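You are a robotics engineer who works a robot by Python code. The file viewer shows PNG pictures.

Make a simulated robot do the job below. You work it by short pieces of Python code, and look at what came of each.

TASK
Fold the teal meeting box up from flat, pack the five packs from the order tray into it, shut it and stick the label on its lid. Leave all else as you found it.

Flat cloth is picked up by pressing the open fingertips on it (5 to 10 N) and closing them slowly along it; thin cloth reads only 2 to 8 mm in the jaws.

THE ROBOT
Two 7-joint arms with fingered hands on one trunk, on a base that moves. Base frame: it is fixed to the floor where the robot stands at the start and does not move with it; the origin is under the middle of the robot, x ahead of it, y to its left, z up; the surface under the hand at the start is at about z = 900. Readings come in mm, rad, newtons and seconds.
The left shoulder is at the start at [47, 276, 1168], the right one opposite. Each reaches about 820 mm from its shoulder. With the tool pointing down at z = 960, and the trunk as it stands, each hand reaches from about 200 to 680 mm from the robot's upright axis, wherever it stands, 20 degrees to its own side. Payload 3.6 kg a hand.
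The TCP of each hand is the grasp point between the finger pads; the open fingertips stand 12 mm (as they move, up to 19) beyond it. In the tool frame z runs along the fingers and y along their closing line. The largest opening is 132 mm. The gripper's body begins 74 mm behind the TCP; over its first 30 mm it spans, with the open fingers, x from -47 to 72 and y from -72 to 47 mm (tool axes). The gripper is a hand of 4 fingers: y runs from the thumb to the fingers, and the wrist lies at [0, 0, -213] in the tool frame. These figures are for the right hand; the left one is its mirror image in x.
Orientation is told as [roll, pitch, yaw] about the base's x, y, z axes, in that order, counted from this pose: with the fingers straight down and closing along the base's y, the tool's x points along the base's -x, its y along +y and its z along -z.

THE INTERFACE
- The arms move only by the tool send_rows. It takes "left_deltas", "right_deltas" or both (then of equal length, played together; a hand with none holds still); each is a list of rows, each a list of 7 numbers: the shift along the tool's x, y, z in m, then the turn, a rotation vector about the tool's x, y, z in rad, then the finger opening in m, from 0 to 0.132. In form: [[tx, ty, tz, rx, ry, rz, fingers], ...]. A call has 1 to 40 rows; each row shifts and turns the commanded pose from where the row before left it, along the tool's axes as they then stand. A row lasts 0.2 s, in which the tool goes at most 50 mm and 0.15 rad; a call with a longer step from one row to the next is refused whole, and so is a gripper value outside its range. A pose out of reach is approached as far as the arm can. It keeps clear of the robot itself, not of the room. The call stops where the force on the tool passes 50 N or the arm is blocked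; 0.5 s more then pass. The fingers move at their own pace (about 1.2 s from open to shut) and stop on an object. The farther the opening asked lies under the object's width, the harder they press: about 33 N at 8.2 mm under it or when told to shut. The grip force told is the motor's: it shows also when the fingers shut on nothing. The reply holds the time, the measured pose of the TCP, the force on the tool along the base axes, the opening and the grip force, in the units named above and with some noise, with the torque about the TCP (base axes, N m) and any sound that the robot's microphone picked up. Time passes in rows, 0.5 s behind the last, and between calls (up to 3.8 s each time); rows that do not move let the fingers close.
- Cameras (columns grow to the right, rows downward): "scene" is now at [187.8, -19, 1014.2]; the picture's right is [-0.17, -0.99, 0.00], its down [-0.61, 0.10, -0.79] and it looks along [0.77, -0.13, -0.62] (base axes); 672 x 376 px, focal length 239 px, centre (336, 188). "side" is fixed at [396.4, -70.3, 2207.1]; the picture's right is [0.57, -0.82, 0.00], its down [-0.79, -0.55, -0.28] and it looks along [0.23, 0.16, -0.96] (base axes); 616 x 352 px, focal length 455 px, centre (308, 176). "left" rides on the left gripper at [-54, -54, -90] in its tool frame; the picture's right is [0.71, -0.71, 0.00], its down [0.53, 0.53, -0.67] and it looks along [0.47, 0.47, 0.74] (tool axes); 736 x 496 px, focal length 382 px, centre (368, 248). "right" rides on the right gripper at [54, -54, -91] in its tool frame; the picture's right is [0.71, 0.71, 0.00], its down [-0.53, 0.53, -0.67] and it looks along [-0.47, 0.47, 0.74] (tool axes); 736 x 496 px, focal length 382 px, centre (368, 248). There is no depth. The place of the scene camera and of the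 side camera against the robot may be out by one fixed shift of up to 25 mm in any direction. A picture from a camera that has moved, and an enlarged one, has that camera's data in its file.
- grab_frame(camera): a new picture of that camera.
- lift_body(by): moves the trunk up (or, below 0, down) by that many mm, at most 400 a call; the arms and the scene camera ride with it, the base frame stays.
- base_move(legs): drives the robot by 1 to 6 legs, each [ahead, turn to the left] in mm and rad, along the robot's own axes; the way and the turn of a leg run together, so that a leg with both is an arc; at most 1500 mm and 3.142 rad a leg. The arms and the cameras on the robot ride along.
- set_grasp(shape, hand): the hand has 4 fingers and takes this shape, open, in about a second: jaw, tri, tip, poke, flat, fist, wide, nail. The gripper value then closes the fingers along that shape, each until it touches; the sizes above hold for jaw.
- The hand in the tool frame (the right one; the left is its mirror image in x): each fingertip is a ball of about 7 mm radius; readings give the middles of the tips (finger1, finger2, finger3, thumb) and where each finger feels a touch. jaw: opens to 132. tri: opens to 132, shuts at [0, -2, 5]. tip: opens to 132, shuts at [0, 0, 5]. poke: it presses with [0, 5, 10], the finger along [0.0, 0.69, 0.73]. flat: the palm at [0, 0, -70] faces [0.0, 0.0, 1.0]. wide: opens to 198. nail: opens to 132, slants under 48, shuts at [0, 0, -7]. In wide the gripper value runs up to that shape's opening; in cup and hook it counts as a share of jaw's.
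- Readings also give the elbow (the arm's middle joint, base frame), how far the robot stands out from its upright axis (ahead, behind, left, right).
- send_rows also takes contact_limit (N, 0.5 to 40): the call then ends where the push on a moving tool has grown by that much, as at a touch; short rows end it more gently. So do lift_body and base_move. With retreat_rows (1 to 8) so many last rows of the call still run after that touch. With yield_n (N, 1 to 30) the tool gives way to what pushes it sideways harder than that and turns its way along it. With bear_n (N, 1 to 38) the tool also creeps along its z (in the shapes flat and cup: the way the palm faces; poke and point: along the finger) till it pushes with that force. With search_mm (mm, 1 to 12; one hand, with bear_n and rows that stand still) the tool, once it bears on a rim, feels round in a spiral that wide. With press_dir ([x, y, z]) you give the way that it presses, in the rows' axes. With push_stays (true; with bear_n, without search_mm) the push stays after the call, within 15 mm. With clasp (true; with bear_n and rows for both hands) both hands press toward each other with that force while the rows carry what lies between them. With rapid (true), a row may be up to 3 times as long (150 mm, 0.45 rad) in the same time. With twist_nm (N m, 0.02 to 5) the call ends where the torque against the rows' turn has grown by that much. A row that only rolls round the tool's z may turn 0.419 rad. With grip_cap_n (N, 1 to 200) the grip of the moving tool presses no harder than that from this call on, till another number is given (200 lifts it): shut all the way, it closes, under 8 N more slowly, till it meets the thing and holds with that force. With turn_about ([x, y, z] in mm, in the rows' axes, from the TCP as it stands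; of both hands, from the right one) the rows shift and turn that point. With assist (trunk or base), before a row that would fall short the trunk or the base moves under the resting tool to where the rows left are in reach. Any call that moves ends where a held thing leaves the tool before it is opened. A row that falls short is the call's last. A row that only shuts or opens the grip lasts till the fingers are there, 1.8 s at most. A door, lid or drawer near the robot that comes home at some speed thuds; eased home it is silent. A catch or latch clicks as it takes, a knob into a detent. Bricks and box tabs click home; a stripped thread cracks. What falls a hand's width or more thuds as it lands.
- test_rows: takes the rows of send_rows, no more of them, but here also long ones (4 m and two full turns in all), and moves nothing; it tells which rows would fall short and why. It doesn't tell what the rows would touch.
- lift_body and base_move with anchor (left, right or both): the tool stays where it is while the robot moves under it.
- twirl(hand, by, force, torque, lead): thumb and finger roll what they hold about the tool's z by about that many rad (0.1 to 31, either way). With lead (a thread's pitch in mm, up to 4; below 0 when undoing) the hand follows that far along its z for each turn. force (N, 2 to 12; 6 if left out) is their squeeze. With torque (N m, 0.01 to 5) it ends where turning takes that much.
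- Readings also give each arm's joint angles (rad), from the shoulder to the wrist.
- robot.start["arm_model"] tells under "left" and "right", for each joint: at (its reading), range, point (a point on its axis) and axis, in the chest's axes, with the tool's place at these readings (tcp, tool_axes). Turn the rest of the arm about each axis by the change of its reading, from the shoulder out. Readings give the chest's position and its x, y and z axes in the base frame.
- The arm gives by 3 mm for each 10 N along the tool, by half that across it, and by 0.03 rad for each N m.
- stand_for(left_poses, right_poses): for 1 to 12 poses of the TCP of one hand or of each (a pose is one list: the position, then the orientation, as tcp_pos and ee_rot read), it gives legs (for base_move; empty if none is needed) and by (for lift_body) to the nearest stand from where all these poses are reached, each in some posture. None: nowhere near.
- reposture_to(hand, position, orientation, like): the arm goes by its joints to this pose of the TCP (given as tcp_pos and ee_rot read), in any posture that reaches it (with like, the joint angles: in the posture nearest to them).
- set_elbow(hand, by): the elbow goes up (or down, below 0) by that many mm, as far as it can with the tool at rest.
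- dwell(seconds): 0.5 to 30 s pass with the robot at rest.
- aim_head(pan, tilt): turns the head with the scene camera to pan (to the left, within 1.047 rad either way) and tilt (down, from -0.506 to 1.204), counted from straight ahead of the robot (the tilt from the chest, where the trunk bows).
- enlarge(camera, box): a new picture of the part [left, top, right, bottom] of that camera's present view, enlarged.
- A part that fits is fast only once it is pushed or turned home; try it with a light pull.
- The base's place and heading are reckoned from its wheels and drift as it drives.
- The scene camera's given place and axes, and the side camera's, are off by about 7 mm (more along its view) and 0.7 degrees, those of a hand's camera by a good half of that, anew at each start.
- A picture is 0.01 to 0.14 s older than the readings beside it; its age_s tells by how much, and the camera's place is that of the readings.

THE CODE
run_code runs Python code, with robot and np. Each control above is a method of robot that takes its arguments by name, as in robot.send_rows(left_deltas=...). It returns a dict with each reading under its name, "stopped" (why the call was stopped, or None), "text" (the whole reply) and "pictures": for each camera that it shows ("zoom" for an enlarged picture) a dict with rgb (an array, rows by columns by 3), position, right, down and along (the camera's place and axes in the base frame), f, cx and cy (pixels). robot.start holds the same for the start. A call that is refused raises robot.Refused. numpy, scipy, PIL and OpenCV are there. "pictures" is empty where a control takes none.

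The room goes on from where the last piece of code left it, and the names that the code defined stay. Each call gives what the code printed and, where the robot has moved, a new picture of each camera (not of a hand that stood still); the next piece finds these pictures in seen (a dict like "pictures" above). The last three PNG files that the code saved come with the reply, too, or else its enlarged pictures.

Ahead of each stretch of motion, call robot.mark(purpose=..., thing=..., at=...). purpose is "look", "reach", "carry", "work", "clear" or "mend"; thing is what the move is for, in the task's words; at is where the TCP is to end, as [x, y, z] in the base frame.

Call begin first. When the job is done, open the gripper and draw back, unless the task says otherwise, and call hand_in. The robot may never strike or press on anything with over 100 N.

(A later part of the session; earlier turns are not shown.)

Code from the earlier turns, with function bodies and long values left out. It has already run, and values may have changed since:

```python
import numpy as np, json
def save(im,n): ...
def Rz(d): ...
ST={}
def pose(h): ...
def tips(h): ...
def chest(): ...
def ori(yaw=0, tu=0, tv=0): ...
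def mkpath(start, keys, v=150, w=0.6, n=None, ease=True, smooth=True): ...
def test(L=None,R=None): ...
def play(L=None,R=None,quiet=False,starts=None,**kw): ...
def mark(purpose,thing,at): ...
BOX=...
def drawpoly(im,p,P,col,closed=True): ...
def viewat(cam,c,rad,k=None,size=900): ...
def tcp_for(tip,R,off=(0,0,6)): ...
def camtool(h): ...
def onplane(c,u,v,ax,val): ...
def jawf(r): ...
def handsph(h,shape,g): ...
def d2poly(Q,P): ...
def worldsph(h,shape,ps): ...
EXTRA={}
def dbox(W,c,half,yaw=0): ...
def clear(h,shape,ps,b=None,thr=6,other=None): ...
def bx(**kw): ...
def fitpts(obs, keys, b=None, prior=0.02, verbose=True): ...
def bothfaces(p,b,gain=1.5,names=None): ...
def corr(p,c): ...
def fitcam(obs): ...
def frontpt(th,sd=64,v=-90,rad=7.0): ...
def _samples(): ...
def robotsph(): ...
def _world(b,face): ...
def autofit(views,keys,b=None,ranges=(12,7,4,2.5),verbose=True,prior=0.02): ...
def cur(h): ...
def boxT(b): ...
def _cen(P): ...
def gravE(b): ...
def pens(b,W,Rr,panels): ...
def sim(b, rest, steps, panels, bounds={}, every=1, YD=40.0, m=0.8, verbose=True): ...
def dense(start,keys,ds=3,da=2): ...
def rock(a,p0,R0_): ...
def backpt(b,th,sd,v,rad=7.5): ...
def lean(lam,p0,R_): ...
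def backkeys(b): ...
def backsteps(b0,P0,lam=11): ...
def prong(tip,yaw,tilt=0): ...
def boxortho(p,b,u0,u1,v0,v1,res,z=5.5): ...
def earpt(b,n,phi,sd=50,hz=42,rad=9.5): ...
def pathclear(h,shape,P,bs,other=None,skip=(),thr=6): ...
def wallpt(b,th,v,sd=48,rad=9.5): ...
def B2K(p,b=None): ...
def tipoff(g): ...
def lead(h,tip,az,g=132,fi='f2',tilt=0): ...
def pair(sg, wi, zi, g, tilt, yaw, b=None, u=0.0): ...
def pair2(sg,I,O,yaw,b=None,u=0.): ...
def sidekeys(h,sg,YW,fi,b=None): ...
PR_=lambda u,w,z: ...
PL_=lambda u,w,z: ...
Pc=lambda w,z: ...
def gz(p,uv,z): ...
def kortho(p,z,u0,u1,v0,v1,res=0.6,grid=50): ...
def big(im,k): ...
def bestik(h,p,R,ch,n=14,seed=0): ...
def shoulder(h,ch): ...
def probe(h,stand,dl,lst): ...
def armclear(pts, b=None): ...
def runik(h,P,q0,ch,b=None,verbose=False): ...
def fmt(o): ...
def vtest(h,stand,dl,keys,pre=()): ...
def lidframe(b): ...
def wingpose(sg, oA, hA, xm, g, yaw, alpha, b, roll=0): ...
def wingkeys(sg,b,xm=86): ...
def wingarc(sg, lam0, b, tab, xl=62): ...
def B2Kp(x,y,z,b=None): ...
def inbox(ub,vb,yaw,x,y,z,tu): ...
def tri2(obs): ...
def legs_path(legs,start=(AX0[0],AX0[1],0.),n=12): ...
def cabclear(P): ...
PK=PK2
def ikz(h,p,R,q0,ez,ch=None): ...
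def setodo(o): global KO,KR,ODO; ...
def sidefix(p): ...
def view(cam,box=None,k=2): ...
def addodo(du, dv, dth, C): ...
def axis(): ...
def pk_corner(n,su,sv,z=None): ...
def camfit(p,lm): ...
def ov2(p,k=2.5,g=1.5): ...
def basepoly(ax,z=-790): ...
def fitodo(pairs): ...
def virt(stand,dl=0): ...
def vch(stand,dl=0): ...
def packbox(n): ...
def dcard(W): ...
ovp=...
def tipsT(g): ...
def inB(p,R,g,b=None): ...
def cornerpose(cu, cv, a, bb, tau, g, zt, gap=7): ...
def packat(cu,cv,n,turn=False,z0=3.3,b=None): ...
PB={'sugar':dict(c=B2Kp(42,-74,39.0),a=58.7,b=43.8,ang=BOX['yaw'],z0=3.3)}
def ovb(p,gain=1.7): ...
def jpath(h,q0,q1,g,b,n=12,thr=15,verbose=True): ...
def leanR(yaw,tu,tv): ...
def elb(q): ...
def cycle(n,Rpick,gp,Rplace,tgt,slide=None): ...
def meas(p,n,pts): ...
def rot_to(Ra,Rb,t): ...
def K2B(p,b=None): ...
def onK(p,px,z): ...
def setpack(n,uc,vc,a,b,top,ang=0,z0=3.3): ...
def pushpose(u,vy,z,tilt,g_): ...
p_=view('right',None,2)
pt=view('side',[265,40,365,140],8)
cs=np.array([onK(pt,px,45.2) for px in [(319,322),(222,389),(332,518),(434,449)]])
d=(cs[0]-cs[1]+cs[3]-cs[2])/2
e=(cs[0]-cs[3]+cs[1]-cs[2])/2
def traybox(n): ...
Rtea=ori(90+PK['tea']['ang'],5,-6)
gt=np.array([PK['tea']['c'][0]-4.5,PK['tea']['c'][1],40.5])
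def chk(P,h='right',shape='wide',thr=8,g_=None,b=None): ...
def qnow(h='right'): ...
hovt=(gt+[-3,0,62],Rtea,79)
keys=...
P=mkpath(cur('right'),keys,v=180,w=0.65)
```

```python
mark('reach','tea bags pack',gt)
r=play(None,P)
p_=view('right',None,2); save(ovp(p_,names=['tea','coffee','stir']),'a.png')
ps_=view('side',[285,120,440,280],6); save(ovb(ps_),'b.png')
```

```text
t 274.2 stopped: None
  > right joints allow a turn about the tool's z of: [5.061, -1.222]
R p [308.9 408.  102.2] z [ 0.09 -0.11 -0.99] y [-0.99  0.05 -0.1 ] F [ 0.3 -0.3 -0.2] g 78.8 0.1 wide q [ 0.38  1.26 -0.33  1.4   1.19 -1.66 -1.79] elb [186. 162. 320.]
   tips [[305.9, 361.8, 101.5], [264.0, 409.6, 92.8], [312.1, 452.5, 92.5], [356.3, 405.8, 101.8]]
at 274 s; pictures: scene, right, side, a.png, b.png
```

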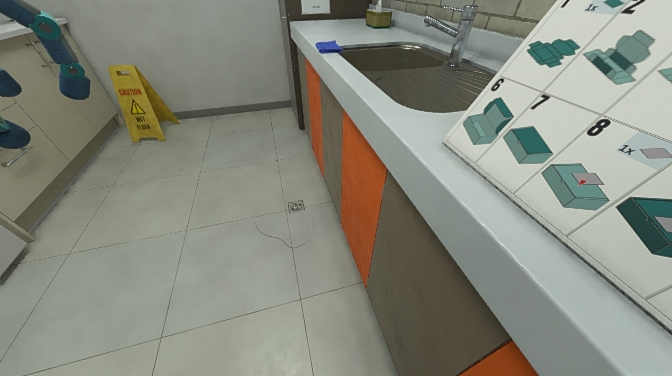

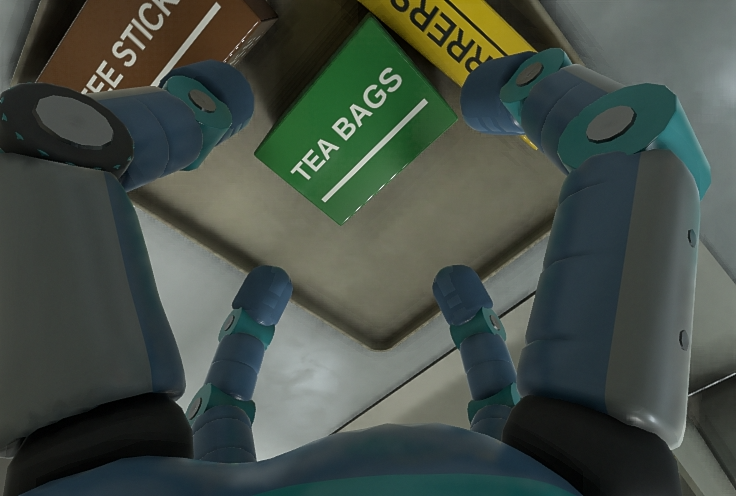

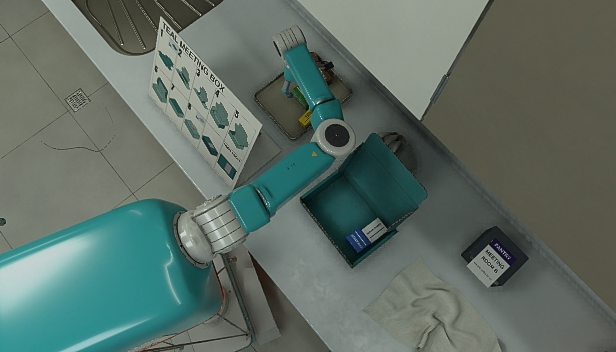

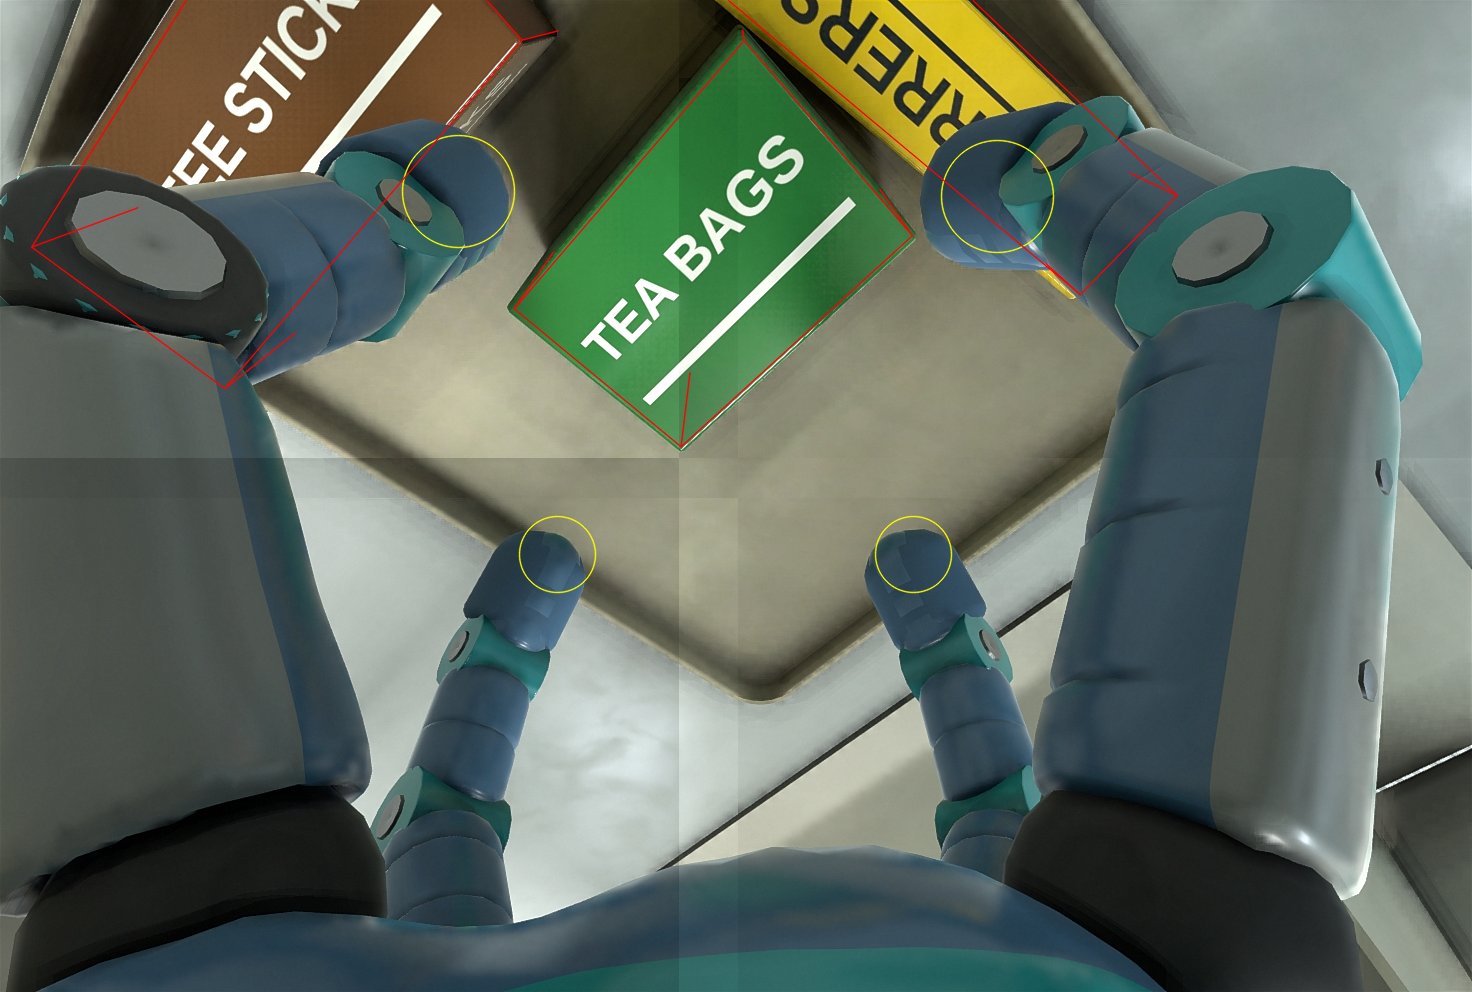

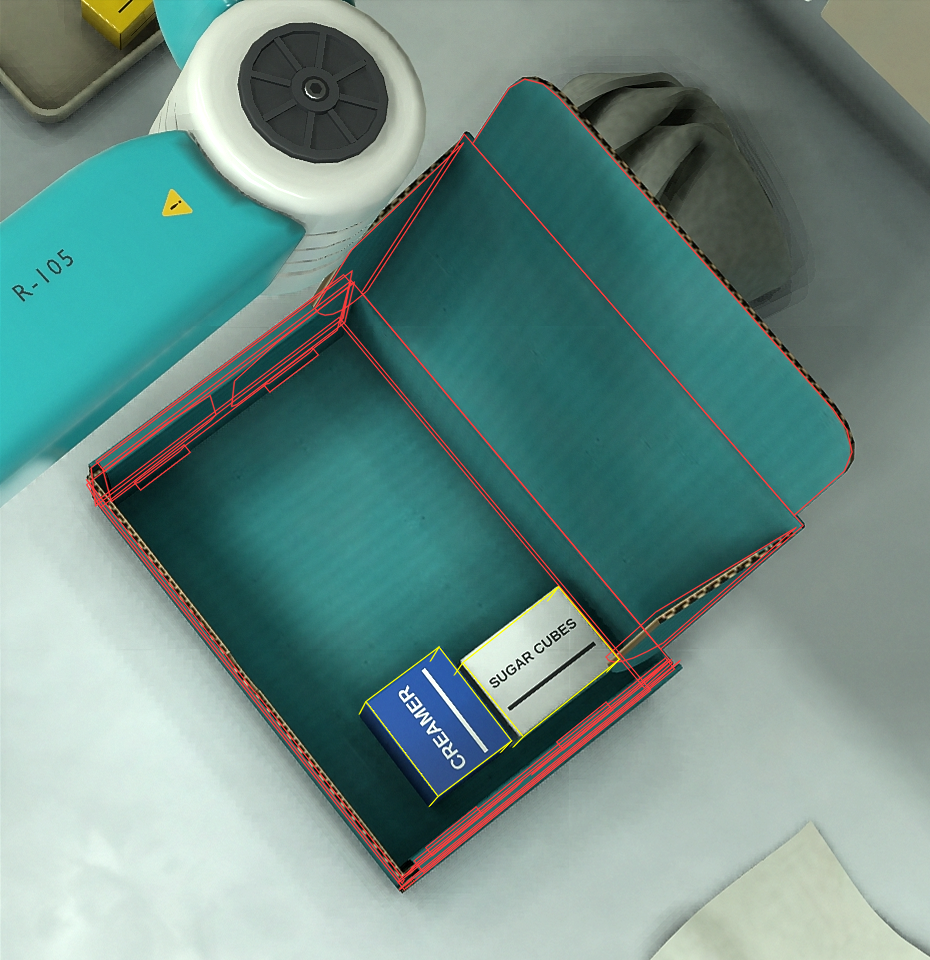

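```python
gt=np.array([PK['tea']['c'][0]-6,PK['tea']['c'][1]+0.7,41.0])
print(clear('right','wide',(gt,Rtea,82.5),BOX,thr=8))
P=mkpath(cur('right'),[(gt+[0,0,28],Rtea,82.5),(gt,Rtea,82.5,60)],v=110)
r=play(None,P,quiet=True); print(pose('right')[0].round(1),ST['right_contact_force'])
r=play(None,[(gt,Rtea,0)]*4,grip_cap_n=10)
print(ST['right_fingertips'])
```

```text
[('f1T', 'tea', 5.5), ('f3T', 'tea', 5.3), ('thT', 'coffee', 2.6), ('f1T', 'stir', 5.1)]
[311.2 407.3  40.7] [-0.3, -0.6, 0.2]
t 276.9 stopped: None
  > right_touch: [-, -, -, [-0.3, -27.5, 5.0]]
  > right joints allow a turn about the tool's z of: [6.109, -1.222]
R p [310.8 409.2  42.4] z [ 0.09 -0.1  -0.99] y [-0.99  0.05 -0.1 ] F [-0.2 -0.4  0.2] g 59.0 0.0 wide q [ 0.36  1.18 -0.38  1.31  1.11 -1.54 -1.82] elb [176. 166. 291.]
   tips [[308.8, 366.8, 40.6], [276.7, 410.8, 33.5], [313.8, 450.8, 33.7], [343.9, 407.4, 41.2]]
[[42.0, 0.1, 5.9], [-0.4, 34.9, 5.5], [-42.4, 0.0, 4.7], [-0.3, -32.9, 4.4]]
at 277 s; pictures: scene, right, side
```

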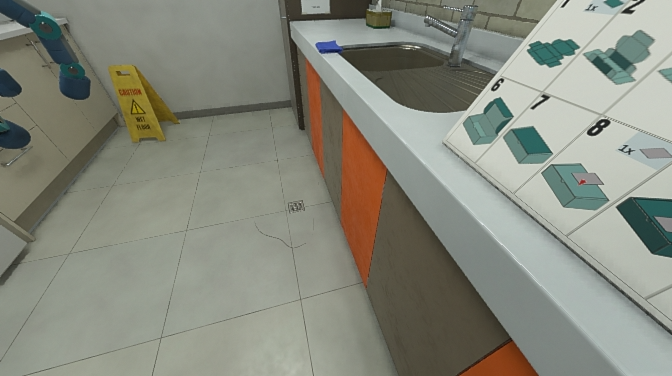

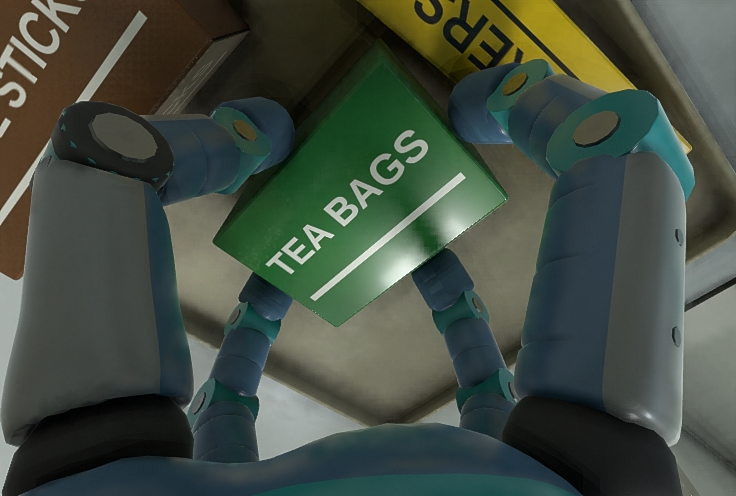

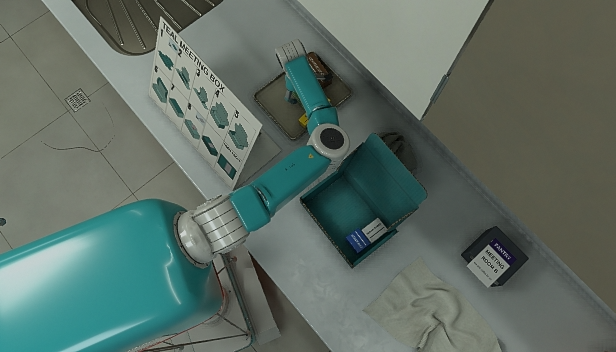

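```python
gt2=gt+[0,0,-1.0]
r=play(None,[(gt2,Rtea,0)]*3,grip_cap_n=10)
print(ST['right_fingertips'])
```

```text
t 278.0 stopped: None
  > right_touch: [[34.1, -0.3, 3.7], [-0.3, 19.7, 5.0], [-35.1, -0.3, 5.4], [-0.7, -29.8, 3.5]]
  > right joints allow a turn about the tool's z of: [6.109, -1.222]
R p [308.2 408.1  38.6] z [ 0.09 -0.1  -0.99] y [-0.99  0.04 -0.09] F [ 0.3  1.2 -1. ] g 56.3 10.1 wide q [ 0.36  1.17 -0.38  1.31  1.12 -1.54 -1.83] elb [176. 167. 292.]
   tips [[307.3, 368.3, 37.1], [283.8, 408.6, 31.0], [311.3, 445.8, 29.8], [342.5, 405.5, 37.2]]
[[39.4, -0.7, 5.5], [0.0, 25.0, 5.4], [-38.5, -0.6, 5.1], [0.6, -34.1, 4.6]]
at 278 s; pictures: scene, side
```

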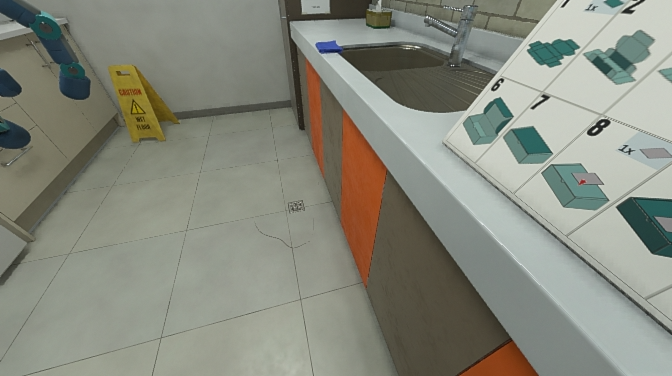

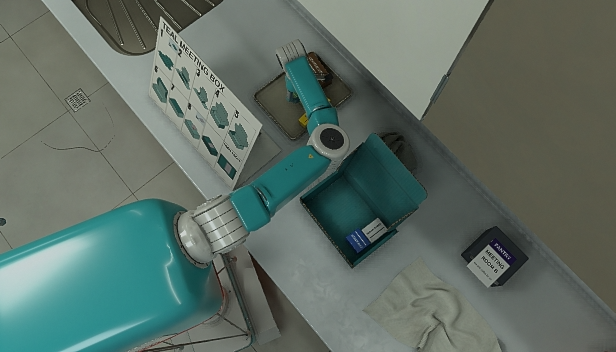

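```python
EXTRA.pop('tea'); PK['tea'].update(a=49.5,b=68.8)
pg=np.array([309.3,408.2,39.2]); tp=tips('right'); pcur=pose('right')[0]
Rq=Rz(-(90+PK['tea']['ang'])); Rpl=Rq@Rtea
offK=np.array([(tp[1][0]+tp[3][0])/2-pcur[0],(tp[0][1]+tp[2][1])/2-pcur[1],0]); offB=Rq@offK; print(offB, Rpl.round(2))
tcpB=np.array([2,10,39.0])-offB; print(tcpB)
for dz in (0,15,30,50,70):
    print(dz,clear('right','wide',inB(tcpB+[0,0,dz],Rpl,73),BOX,thr=12))
setpack('tea',2,10,68.8,49.5,45.2)
def pushpose(u,vy,z,tilt,g_,tu=0):
    Rt=ori(0,tu,-tilt); return inB(np.array([u,vy,z])-Rt@np.array([0,g_/2+6,5]),Rt,g_)
print('f2 now',tcpB+Rpl@np.array([0,42.5,5]))
seq=[(2,51,28,12,73,-4),(2,46,27,20,73,-2),(2,39,27,26,73,0),(2,28,27,30,73,0),(2,15.5,27,32,73,0)]
for s in seq:
    setpack('tea',2,min(10,s[1]-7-24.8),68.8,49.5,45.2)
    ps=pushpose(*s); print(s,K2B(ps[0]).round(0),clear('right','wide',ps,BOX,thr=9))
EXTRA.pop('tea'); PB.pop('tea')
```

```text
[-0.76 -4.99  0.  ] [[-1.   -0.   -0.1 ]
 [ 0.    1.   -0.09]
 [ 0.1  -0.09 -0.99]]
[ 2.76 14.99 39.  ]
0 [('f3m', 'back', 3.2), ('f3m', 'lid', 4.0), ('thd', 'creamer', 3.6)]
15 [('f3m', 'back', 6.6), ('f3m', 'lid', 5.5), ('thT', 'creamer', 8.7)]
30 [('f3m', 'lid', 9.6)]
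50 []
70 []
f2 now [ 2.07 56.85 30.13]
(2, 51, 28, 12, 73, -4) [ 3. 10. 42.] [('f3m', 'back', 4.3), ('f3m', 'lid', 4.4), ('thT', 'creamer', 1.6), ('f1T', 'tea', 0.4), ('f2T', 'tea', 8.9), ('f3T', 'tea', 1.0)]
(2, 46, 27, 20, 73, -2) [ 2.  8. 46.] [('f3m', 'back', 6.3), ('f3m', 'lid', 6.3), ('thT', 'creamer', 7.1), ('f1T', 'tea', 0.5), ('f2T', 'tea', 3.9), ('f3T', 'tea', 1.0)]
(2, 39, 27, 26, 73, 0) [ 2.  3. 50.] [('f3m', 'lid', 9.0), ('f1T', 'tea', 0.8), ('f2T', 'tea', -0.4), ('f3T', 'tea', 0.8)]
(2, 28, 27, 30, 73, 0) [ 2. -6. 53.] [('wrist', 'wL', 8.1), ('f1T', 'tea', 1.3), ('f2T', 'tea', -0.4), ('f3T', 'tea', 1.3)]
(2, 15.5, 27, 32, 73, 0) [  2. -18.  54.] [('wrist', 'wL', 7.1), ('f1T', 'tea', 1.8), ('f2T', 'tea', -0.4), ('f3T', 'tea', 1.8)]
at 278 s; pictures: none, as the robot has not moved
```

```python
tcpB=np.array([-2,12,39.0])-offB
hov=inB(tcpB+[-3,0,72],Rpl,0)
keys=[(pg+[0,0,35],Rtea,0,90),(pg+[-10,-12,80],Rtea,0),(np.array([250.,325,130]),ori(62,2,-5),0),(np.array([166.,228,133]),ori(36,-2,-5),0),(np.array([116.,140,132]),ori(14,-3,-5),0),(inB(tcpB+[-14,22,88],Rpl,0)[0],Rpl,0),hov,inB(tcpB+[0,0,36],Rpl,0)+(110,),inB(tcpB+[0,0,0.8],Rpl,0)+(60,)]
P=mkpath(cur('right'),keys,v=170,w=0.6); print(len(P)); chk(P,thr=10,g_=64)
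print(runik('right',P,qnow(),chest(),BOX)[1]); t_=test(None,P)
```

```text
23
0 [309. 408.  45.] [('f1T', 'stir', 8.1)]
21 [154.  56.  43.] [('f3m', 'back', 9.4), ('f3m', 'lid', 9.5)]
22 [154.  56.  40.] [('f3m', 'back', 9.5), ('f3m', 'lid', 9.9), ('thd', 'creamer', 9.2)]
{'err': np.float64(0.0), 'ea': np.float64(0.0), 'marg': np.float64(0.0), 'j': 1, 'at': [152.0, 56.0, 107.0], 'card': 68, 'lid': 32, 'ez': 294}
TEST every row is in reach
right fingertips at the last pose, as now bent (base frame): [[609.0, 27.0, 939.0], [653.0, 41.0, 933.0], [684.0, 6.0, 931.0], [638.0, -16.0, 938.0]]
at 278 s; pictures: scene, side
```

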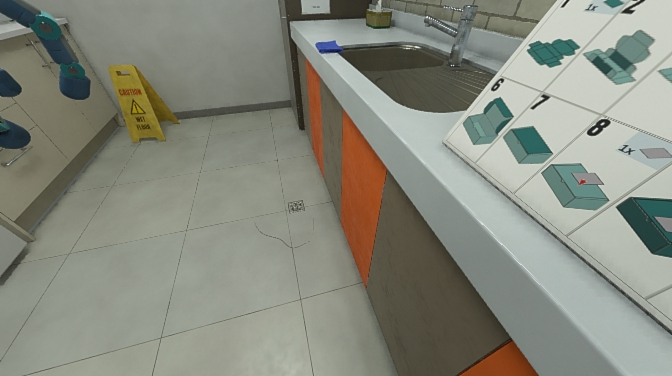

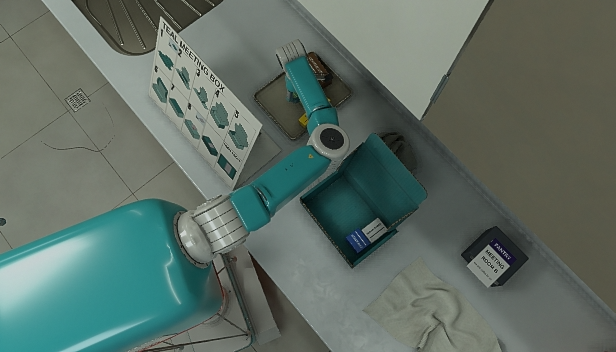

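```python
mark('carry','tea bags pack',P[-1][0])
r=play(None,P,grip_cap_n=10)
p_=view('right',None,2); setpack('tea',-2,12,68.8,49.5,45.2); EXTRA.pop('tea'); save(ovb(p_),'a.png')
```

```text
t 283.1 stopped: None
  > right_touch: [[34.7, -0.3, 4.2], [0.2, 20.4, 4.9], [-34.7, 0.3, 5.6], [0.2, -30.3, 4.0]]
  > right joints allow a turn about the tool's z of: [3.84, -2.443]
R p [154.5  56.4  38.8] z [-0.11 -0.09 -0.99] y [ 0.05  0.99 -0.09] F [-0.4  0.2 -0.8] g 56.0 9.8 wide q [-0.99  0.69  0.71  2.1   1.11 -1.64 -0.63] elb [ -24. -131.  284.]
   tips [[114.7, 57.5, 37.4], [155.1, 80.8, 31.1], [192.1, 53.1, 29.9], [151.8, 22.1, 37.5]]
at 283 s; pictures: scene, right, side, a.png
```

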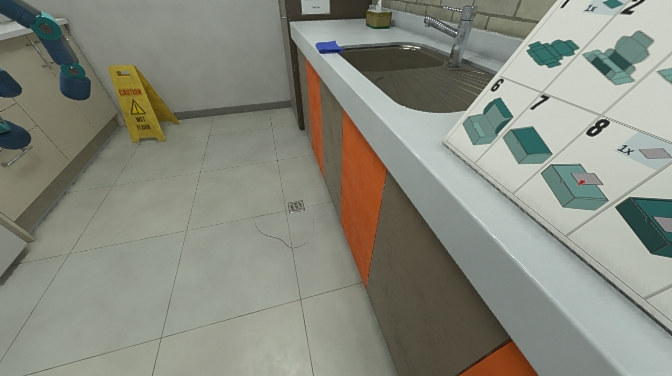

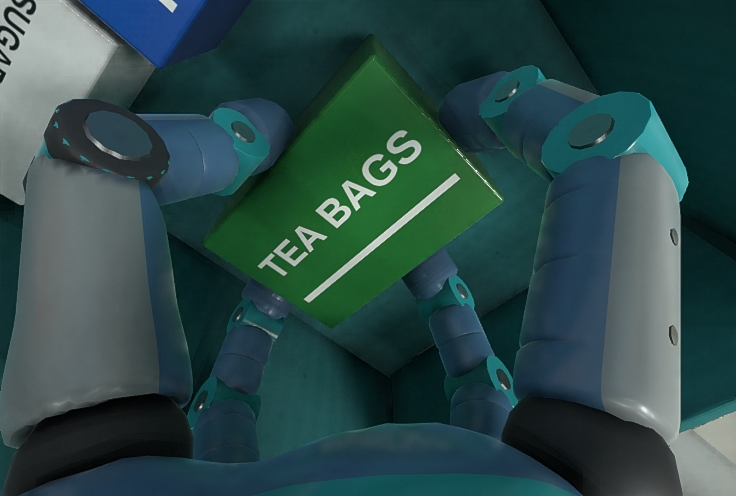

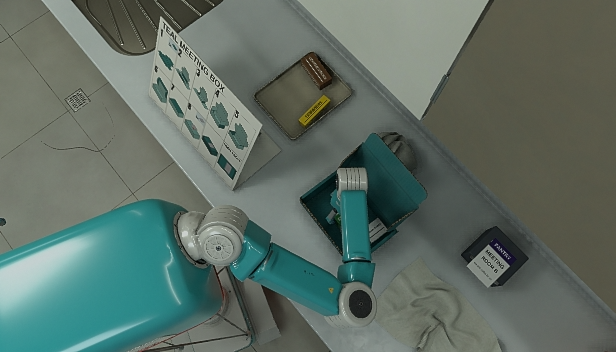

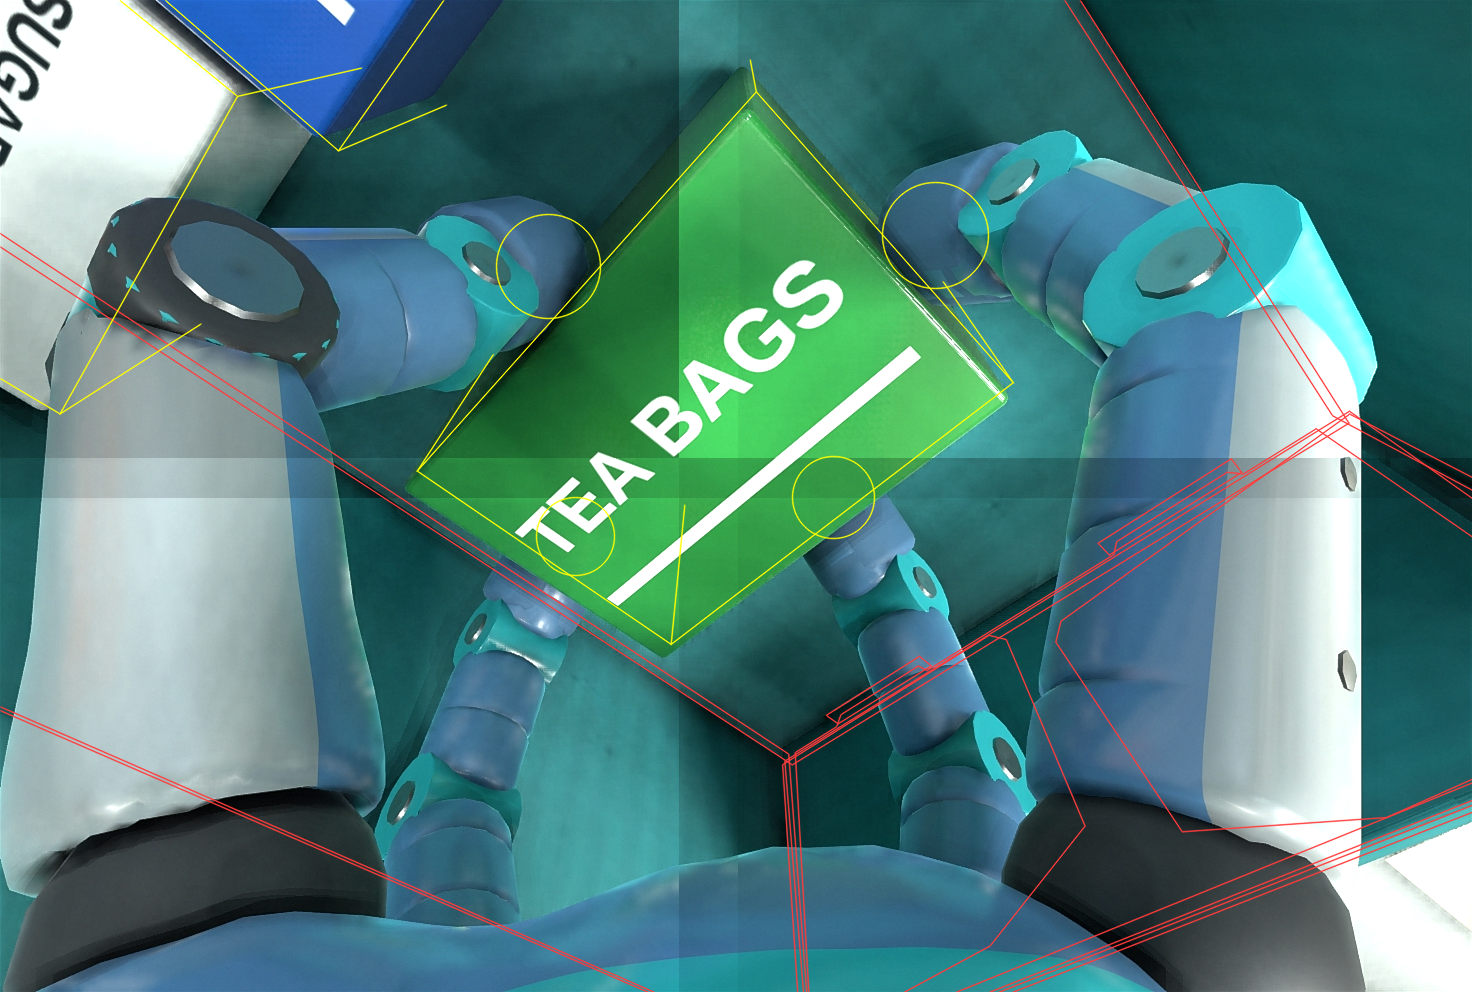

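```python
c0_=cur('right')
r=play(None,[(c0_[0],c0_[1],77)],grip_cap_n=200,quiet=True)
print(ST['right_grip_width'],K2B(pose('right')[0]).round(1))
seq=[(-1.3,55,28.5,12,77,-4),(-1.3,49,27,21,77,-2),(-1.3,41,27,26,77,0),(-1.3,28,27,29,77,0),(-1.3,15.5,27,30,77,0)]
P2=mkpath(cur('right'),[pushpose(*s) for s in seq],v=45,w=0.5); chk(P2,thr=6)
mark('work','tea bags pack',P2[-1][0])
r=play(None,P2)
print([K2B(t).round(1) for t in tips('right')])
p_=view('right',None,2); setpack('tea',-1.5,-16,68.8,49.5,45.2); save(ovb(p_),'a.png')
```

```text
77.0 [-1.1 17.4 39.1]
0 [155.  54.  40.] [('thd', 'creamer', 3.2)]
1 [155.  51.  43.] [('thT', 'creamer', 2.3)]
t 286.2 stopped: None
  > right joints allow a turn about the tool's z of: [3.491, -2.793]
R p [153.1  18.   53.8] z [-0.02 -0.5  -0.87] y [ 0.04  0.87 -0.5 ] F [ 0.2 -0.1  0.5] g 77.0 0.1 wide q [-0.98  0.86  0.53  2.17  0.87 -1.87 -0.39] elb [  18. -119.  307.]
   tips [[107.1, 17.6, 50.1], [154.5, 54.9, 27.3], [199.2, 13.6, 49.4], [151.0, -23.7, 71.6]]
[array([-46.3, -23.8,  50.1]), array([-0.9, 16. , 27.3]), array([ 45.9, -22.9,  49.4]), array([ -0.3, -62.7,  71.6])]
at 286 s; pictures: scene, right, side, a.png
```

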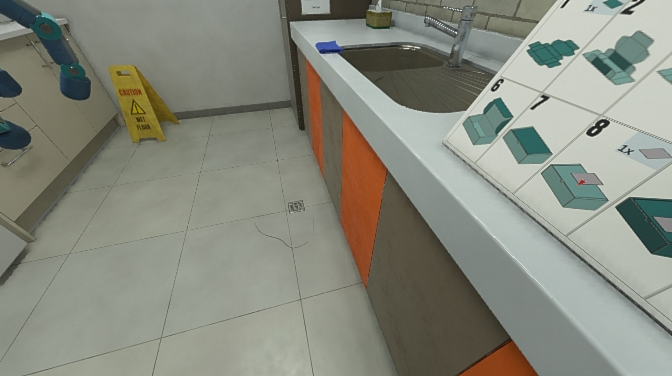

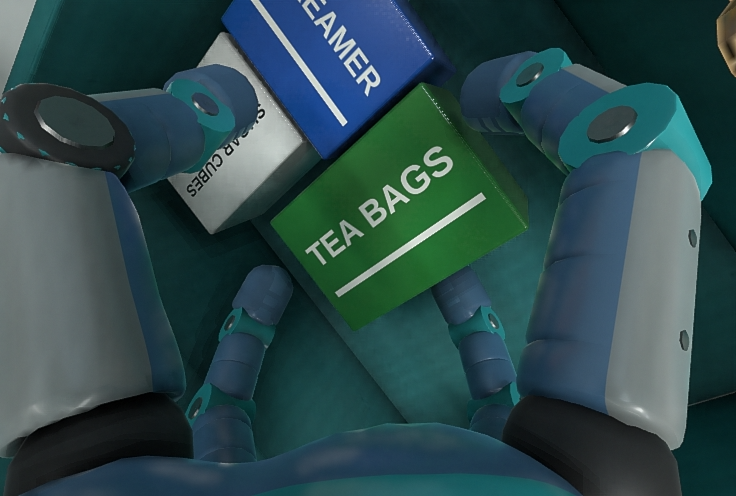

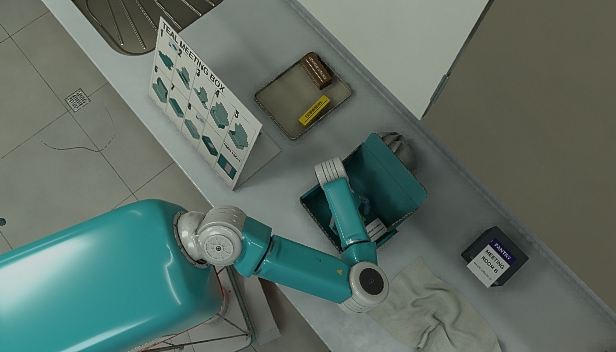

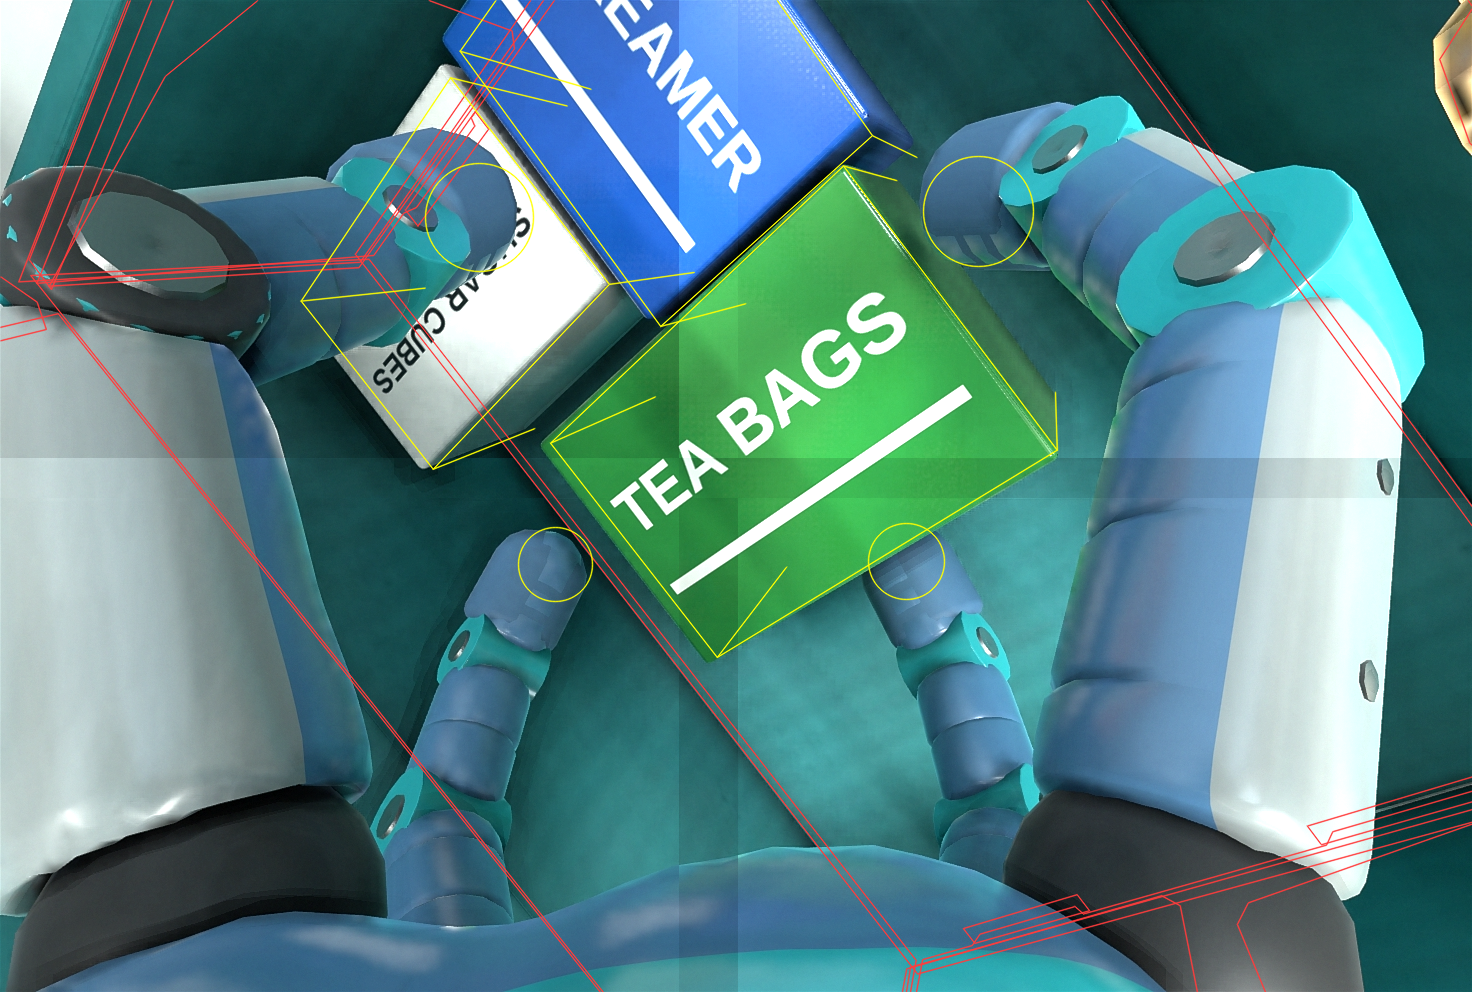

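```python
setpack('tea',-1,-16,69,50,45.2)
k=PK['coffee']; print(k, EXTRA.keys())
def rimclear(ps):
    return None
for tu in (0,5,10,14):
    Rk=ori(45+k['ang'],tu,0); gk=np.array([k['c'][0],k['c'][1],29.0])-Rk@np.array([0,0,5])*[1,1,0]
    Rp=Rz(-(90+k['ang']))@Rk
    q_,res=runik('right',[(gk+[0,0,dz],Rk,80) for dz in (70,40,0)],np.array([0.38,1.26,-0.33,1.4,1.19,-1.66,-1.79]),chest(),BOX)
    print(tu,gk.round(1),clear('right','wide',(gk,Rk,82),BOX,thr=6),res)
    for vv in (46,52,58):
        pB=np.array([0,vv,28.8])-Rp@np.array([0,0,5])*[1,1,0]
        print('    ',vv,[clear('right','wide',inB(pB+[0,0,dz],Rp,76),BOX,thr=8) for dz in (0,30,60)])
```

```text
{'c': array([397.09, 450.08,  38.02]), 'a': 43.596378371626635, 'b': 107.38671004125042, 'ang': -7.295416458626461} dict_keys(['coffee', 'stir', 'greycloth', 'sugar', 'creamer', 'tea'])
0 [397.1 450.1  29. ] [('f1T', 'coffee', 3.8), ('f2T', 'coffee', 3.8), ('f3T', 'coffee', 3.8), ('thT', 'coffee', 3.8)] {'err': np.float64(9.4), 'ea': np.float64(0.5), 'marg': np.float64(0.33), 'j': 4, 'at': [397.0, 450.0, 29.0], 'card': 6, 'lid': 131, 'ez': 311}
     46 [[('f3d', 'tea', -6.4), ('thd', 'tea', -7.7)], [('f3T', 'tea', 1.7), ('thT', 'tea', 1.7)], [('f2m', 'wL', 4.9)]]
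     52 [[('f3d', 'tea', -1.4), ('thd', 'tea', -1.7)], [('f2m', 'wL', 6.5), ('f3T', 'tea', 5.8), ('thT', 'tea', 5.8)], [('f2m', 'wL', -1.0)]]
     58 [[('f1m', 'eFL', 6.3), ('f2m', 'eBL', 6.3), ('f1m', 'pL', 7.5), ('f2m', 'pL', 7.5), ('f1m', 'iL', 4.2), ('f2m', 'iL', 4.2), ('f3d', 'tea', 4.5), ('thd', 'tea', 4.3)], [('f2m', 'wL', 3.2), ('palm', 'wL', 7.0)], [('f2m', 'wL', -6.7)]]
5 [396.7 450.1  29. ] [('f1T', 'coffee', 3.7), ('f2T', 'coffee', 3.7), ('f3T', 'coffee', 3.7), ('thT', 'coffee', 3.7)] {'err': np.float64(0.0), 'ea': np.float64(0.0), 'marg': np.float64(0.48), 'j': 6, 'at': [397.0, 450.0, 99.0], 'card': 12, 'lid': 99, 'ez': 298}
     46 [[('f3d', 'tea', -5.5), ('thd', 'tea', -6.1)], [('f3T', 'tea', 4.6), ('thT', 'tea', 3.9)], [('f2m', 'wL', 1.9)]]
     52 [[('f1m', 'iL', 6.6), ('f2m', 'iL', 6.6), ('f3d', 'tea', 0.1), ('thd', 'tea', -0.1)], [('f2m', 'wL', 6.0), ('palm', 'wL', 4.7), ('f3T', 'tea', 8.0), ('thT', 'tea', 7.5)], [('f2m', 'wL', -3.7)]]
     58 [[('palm', 'wL', 4.6), ('f1m', 'eFL', 2.7), ('f2m', 'eBL', 2.7), ('f1m', 'sL', 6.9), ('f2m', 'sL', 6.9), ('f1p', 'pL', 5.9), ('f2p', 'pL', 5.6), ('f1m', 'iL', 0.6), ('f2m', 'iL', 0.6), ('f3d', 'tea', 6.0), ('thd', 'tea', 5.9)], [('f2m', 'wL', 4.0), ('palm', 'wL', 0.6), ('f1m', 'pL', 7.2), ('f2m', 'pL', 7.4), ('f1m', 'iL', 6.1), ('f2m', 'iL', 6.3)], [('f2m', 'wL', -7.6), ('palm', 'wL', 4.6)]]
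10 [396.2 450.1  29. ] [('f1T', 'coffee', 3.3), ('f2T', 'coffee', 3.4), ('f3d', 'coffee', 3.2), ('thd', 'coffee', 3.3)] {'err': np.float64(0.0), 'ea': np.float64(0.0), 'marg': np.float64(0.5), 'j': 6, 'at': [396.0, 450.0, 99.0], 'card': 31, 'lid': 77, 'ez': 286}
     46 [[('f1T', 'floor', 6.1), ('f2T', 'floor', 7.5), ('palm', 'wL', 7.7), ('f3d', 'tea', -3.8), ('thd', 'tea', -4.2)], [('palm', 'wL', 2.7), ('f3T', 'tea', 7.6), ('thT', 'tea', 6.3)], [('f2m', 'wL', -0.5), ('palm', 'wL', 7.3)]]
     52 [[('f1T', 'floor', 6.1), ('f2T', 'floor', 7.5), ('palm', 'wL', 4.6), ('wrist', 'wL', 7.9), ('f1m', 'eFL', 5.5), ('f2m', 'eBL', 5.4), ('f1m', 'iL', 3.3), ('f2m', 'iL', 3.2), ('f3d', 'tea', 2.1), ('thd', 'tea', 1.7)], [('f2p', 'wL', 6.7), ('palm', 'wL', -0.8)], [('f2m', 'wL', -5.2), ('palm', 'wL', 3.9)]]
     58 [[('f1T', 'floor', 6.1), ('f2T', 'floor', 7.5), ('palm', 'wL', 2.9), ('wrist', 'wL', 4.8), ('f1m', 'eFL', -0.5), ('f2m', 'eBL', -0.6), ('f1m', 'sL', 3.6), ('f2m', 'sL', 3.5), ('f1p', 'pL', 2.6), ('f2p', 'pL', 2.2), ('f1m', 'iL', -2.7), ('f2m', 'iL', -2.8), ('thd', 'tea', 7.7)], [('f2p', 'wL', 5.0), ('palm', 'wL', -2.7), ('f1m', 'eFL', 5.0), ('f2m', 'eBL', 7.1), ('f1m', 'pL', 3.7), ('f2m', 'pL', 4.0), ('f1m', 'iL', 2.7), ('f2m', 'iL', 3.2)], [('f2m', 'wL', -6.4), ('palm', 'wL', 1.6)]]
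14 [395.9 450.1  29. ] [('f1T', 'coffee', 2.7), ('f2T', 'coffee', 3.0), ('f3d', 'coffee', 2.3), ('thd', 'coffee', 2.4)] {'err': np.float64(0.0), 'ea': np.float64(0.0), 'marg': np.float64(0.52), 'j': 6, 'at': [396.0, 450.0, 99.0], 'card': 40, 'lid': 64, 'ez': 280}
     46 [[('f1T', 'floor', 3.7), ('f2T', 'floor', 5.7), ('palm', 'wL', 5.8), ('wrist', 'wL', 7.5), ('f1m', 'iL', 7.0), ('f2m', 'iL', 6.7), ('f1T', 'counter', 6.5), ('f3d', 'tea', -2.3), ('thd', 'tea', -2.7)], [('palm', 'wL', -0.7)], [('f2m', 'wL', -1.7), ('palm', 'wL', 3.8)]]
     52 [[('f1T', 'floor', 3.7), ('f2T', 'floor', 5.7), ('palm', 'wL', 4.4), ('wrist', 'wL', 4.8), ('f1m', 'eFL', 3.3), ('f2m', 'eBL', 3.0), ('f1m', 'sL', 7.3), ('f2m', 'sL', 7.0), ('f1p', 'pL', 5.8), ('f2p', 'pL', 5.4), ('f1m', 'iL', 1.0), ('f2m', 'iL', 0.7), ('f1T', 'counter', 6.5), ('f3d', 'tea', 3.7), ('thd', 'tea', 3.3)], [('f2p', 'wL', 6.6), ('palm', 'wL', -2.2), ('f1m', 'eFL', 6.8), ('f1m', 'pL', 4.8), ('f2m', 'pL', 5.9), ('f1m', 'iL', 4.3), ('f2m', 'iL', 5.6)], [('f2m', 'wL', -4.9), ('palm', 'wL', 1.7)]]
     58 [[('f1T', 'floor', 3.7), ('f2T', 'floor', 5.7), ('palm', 'wL', 2.0), ('wrist', 'wL', 2.9), ('f1m', 'eFL', -2.7), ('f2m', 'eBL', -3.0), ('f1m', 'sL', 1.3), ('f2m', 'sL', 1.0), ('f1p', 'pL', -0.2), ('f2p', 'pL', -0.4), ('f1m', 'iL', -5.0), ('f2m', 'iL', -5.3), ('f1T', 'counter', 6.5)], [('f2p', 'wL', 5.9), ('palm', 'wL', -2.4), ('wrist', 'wL', 7.5), ('f1m', 'eFL', 2.2), ('f2m', 'eBL', 4.6), ('f1m', 'sL', 4.8), ('f2m', 'sL', 6.1), ('f1m', 'pL', -0.0), ('f2m', 'pL', 1.2), ('f1m', 'iL', -0.3), ('f2m', 'iL', 0.5)], [('f2m', 'wL', -4.9), ('palm', 'wL', 0.8)]]
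at 286 s; pictures: none, as the robot has not moved
```

```python
Rk=ori(45+k['ang'],9,0); gk=np.array([k['c'][0],k['c'][1],29.5])-Rk@np.array([0,0,5])*[1,1,0]
hovk=(gk+[-4,0,62],Rk,84)
keys=[inB((-3,-12,76),ori(0,0,-24),77)+(90,),inB((-12,8,112),ori(4,0,-12),77),(np.array([116.,135,124]),ori(12,0,-5),80),(np.array([172.,232,126]),ori(24,3,-2),84),(np.array([290.,345,118]),ori(34,7,0),84),hovk]
P=mkpath(cur('right'),keys,v=185,w=0.65); print(len(P)); chk(P,thr=10)
print(runik('right',P,qnow(),chest(),BOX)[1]); t_=test(None,P+mkpath(P[-1],[(gk,Rk,84)]))
```

```text
19
0 [153.  21.  61.] [('f1T', 'tea', 7.5), ('f2T', 'tea', 2.2), ('f3T', 'tea', 7.6)]
{'err': np.float64(0.0), 'ea': np.float64(0.0), 'marg': np.float64(0.05), 'j': 4, 'at': [117.0, 123.0, 123.0], 'card': 54, 'lid': 19, 'ez': 296}
TEST every row is in reach
right fingertips at the last pose, as now bent (base frame): [[929.0, 329.0, 918.0], [951.0, 389.0, 919.0], [1011.0, 368.0, 929.0], [989.0, 308.0, 928.0]]
at 286 s; pictures: scene, side
```

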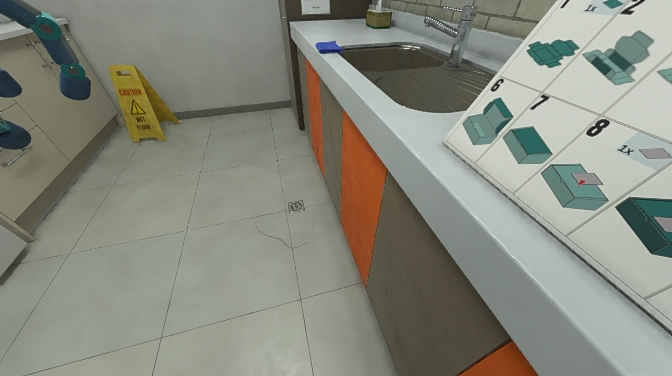

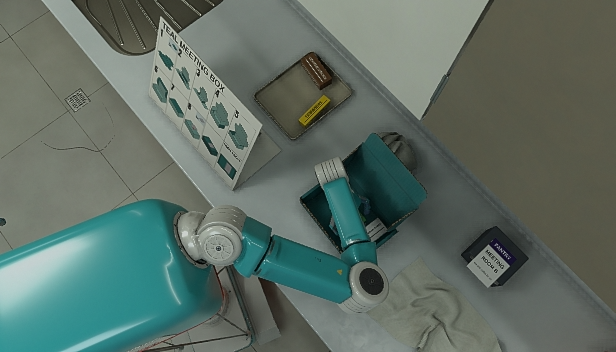

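```python
mark('reach','coffee sticks pack',gk)
r=play(None,P)
p_=view('right',None,2); save(ovp(p_,names=['coffee','stir']),'a.png')
ps_=view('side',[285,120,440,280],6); save(ovb(ps_),'b.png')
```

```text
t 290.5 stopped: None
  > right joints allow a turn about the tool's z of: [4.887, -1.745]
R p [393.3 450.7  89.2] z [ 0.15 -0.   -0.99] y [-0.6   0.79 -0.09] F [-0.2  0.7  0.7] g 81.6 0.1 wide q [ 0.62  1.11 -0.33  0.9   1.   -1.5  -1.25] elb [177. 227. 313.]
   tips [[356.2, 422.3, 79.2], [364.9, 489.0, 79.7], [431.5, 479.2, 90.0], [422.9, 413.0, 88.5]]
at 290 s; pictures: scene, right, side, a.png, b.png
```

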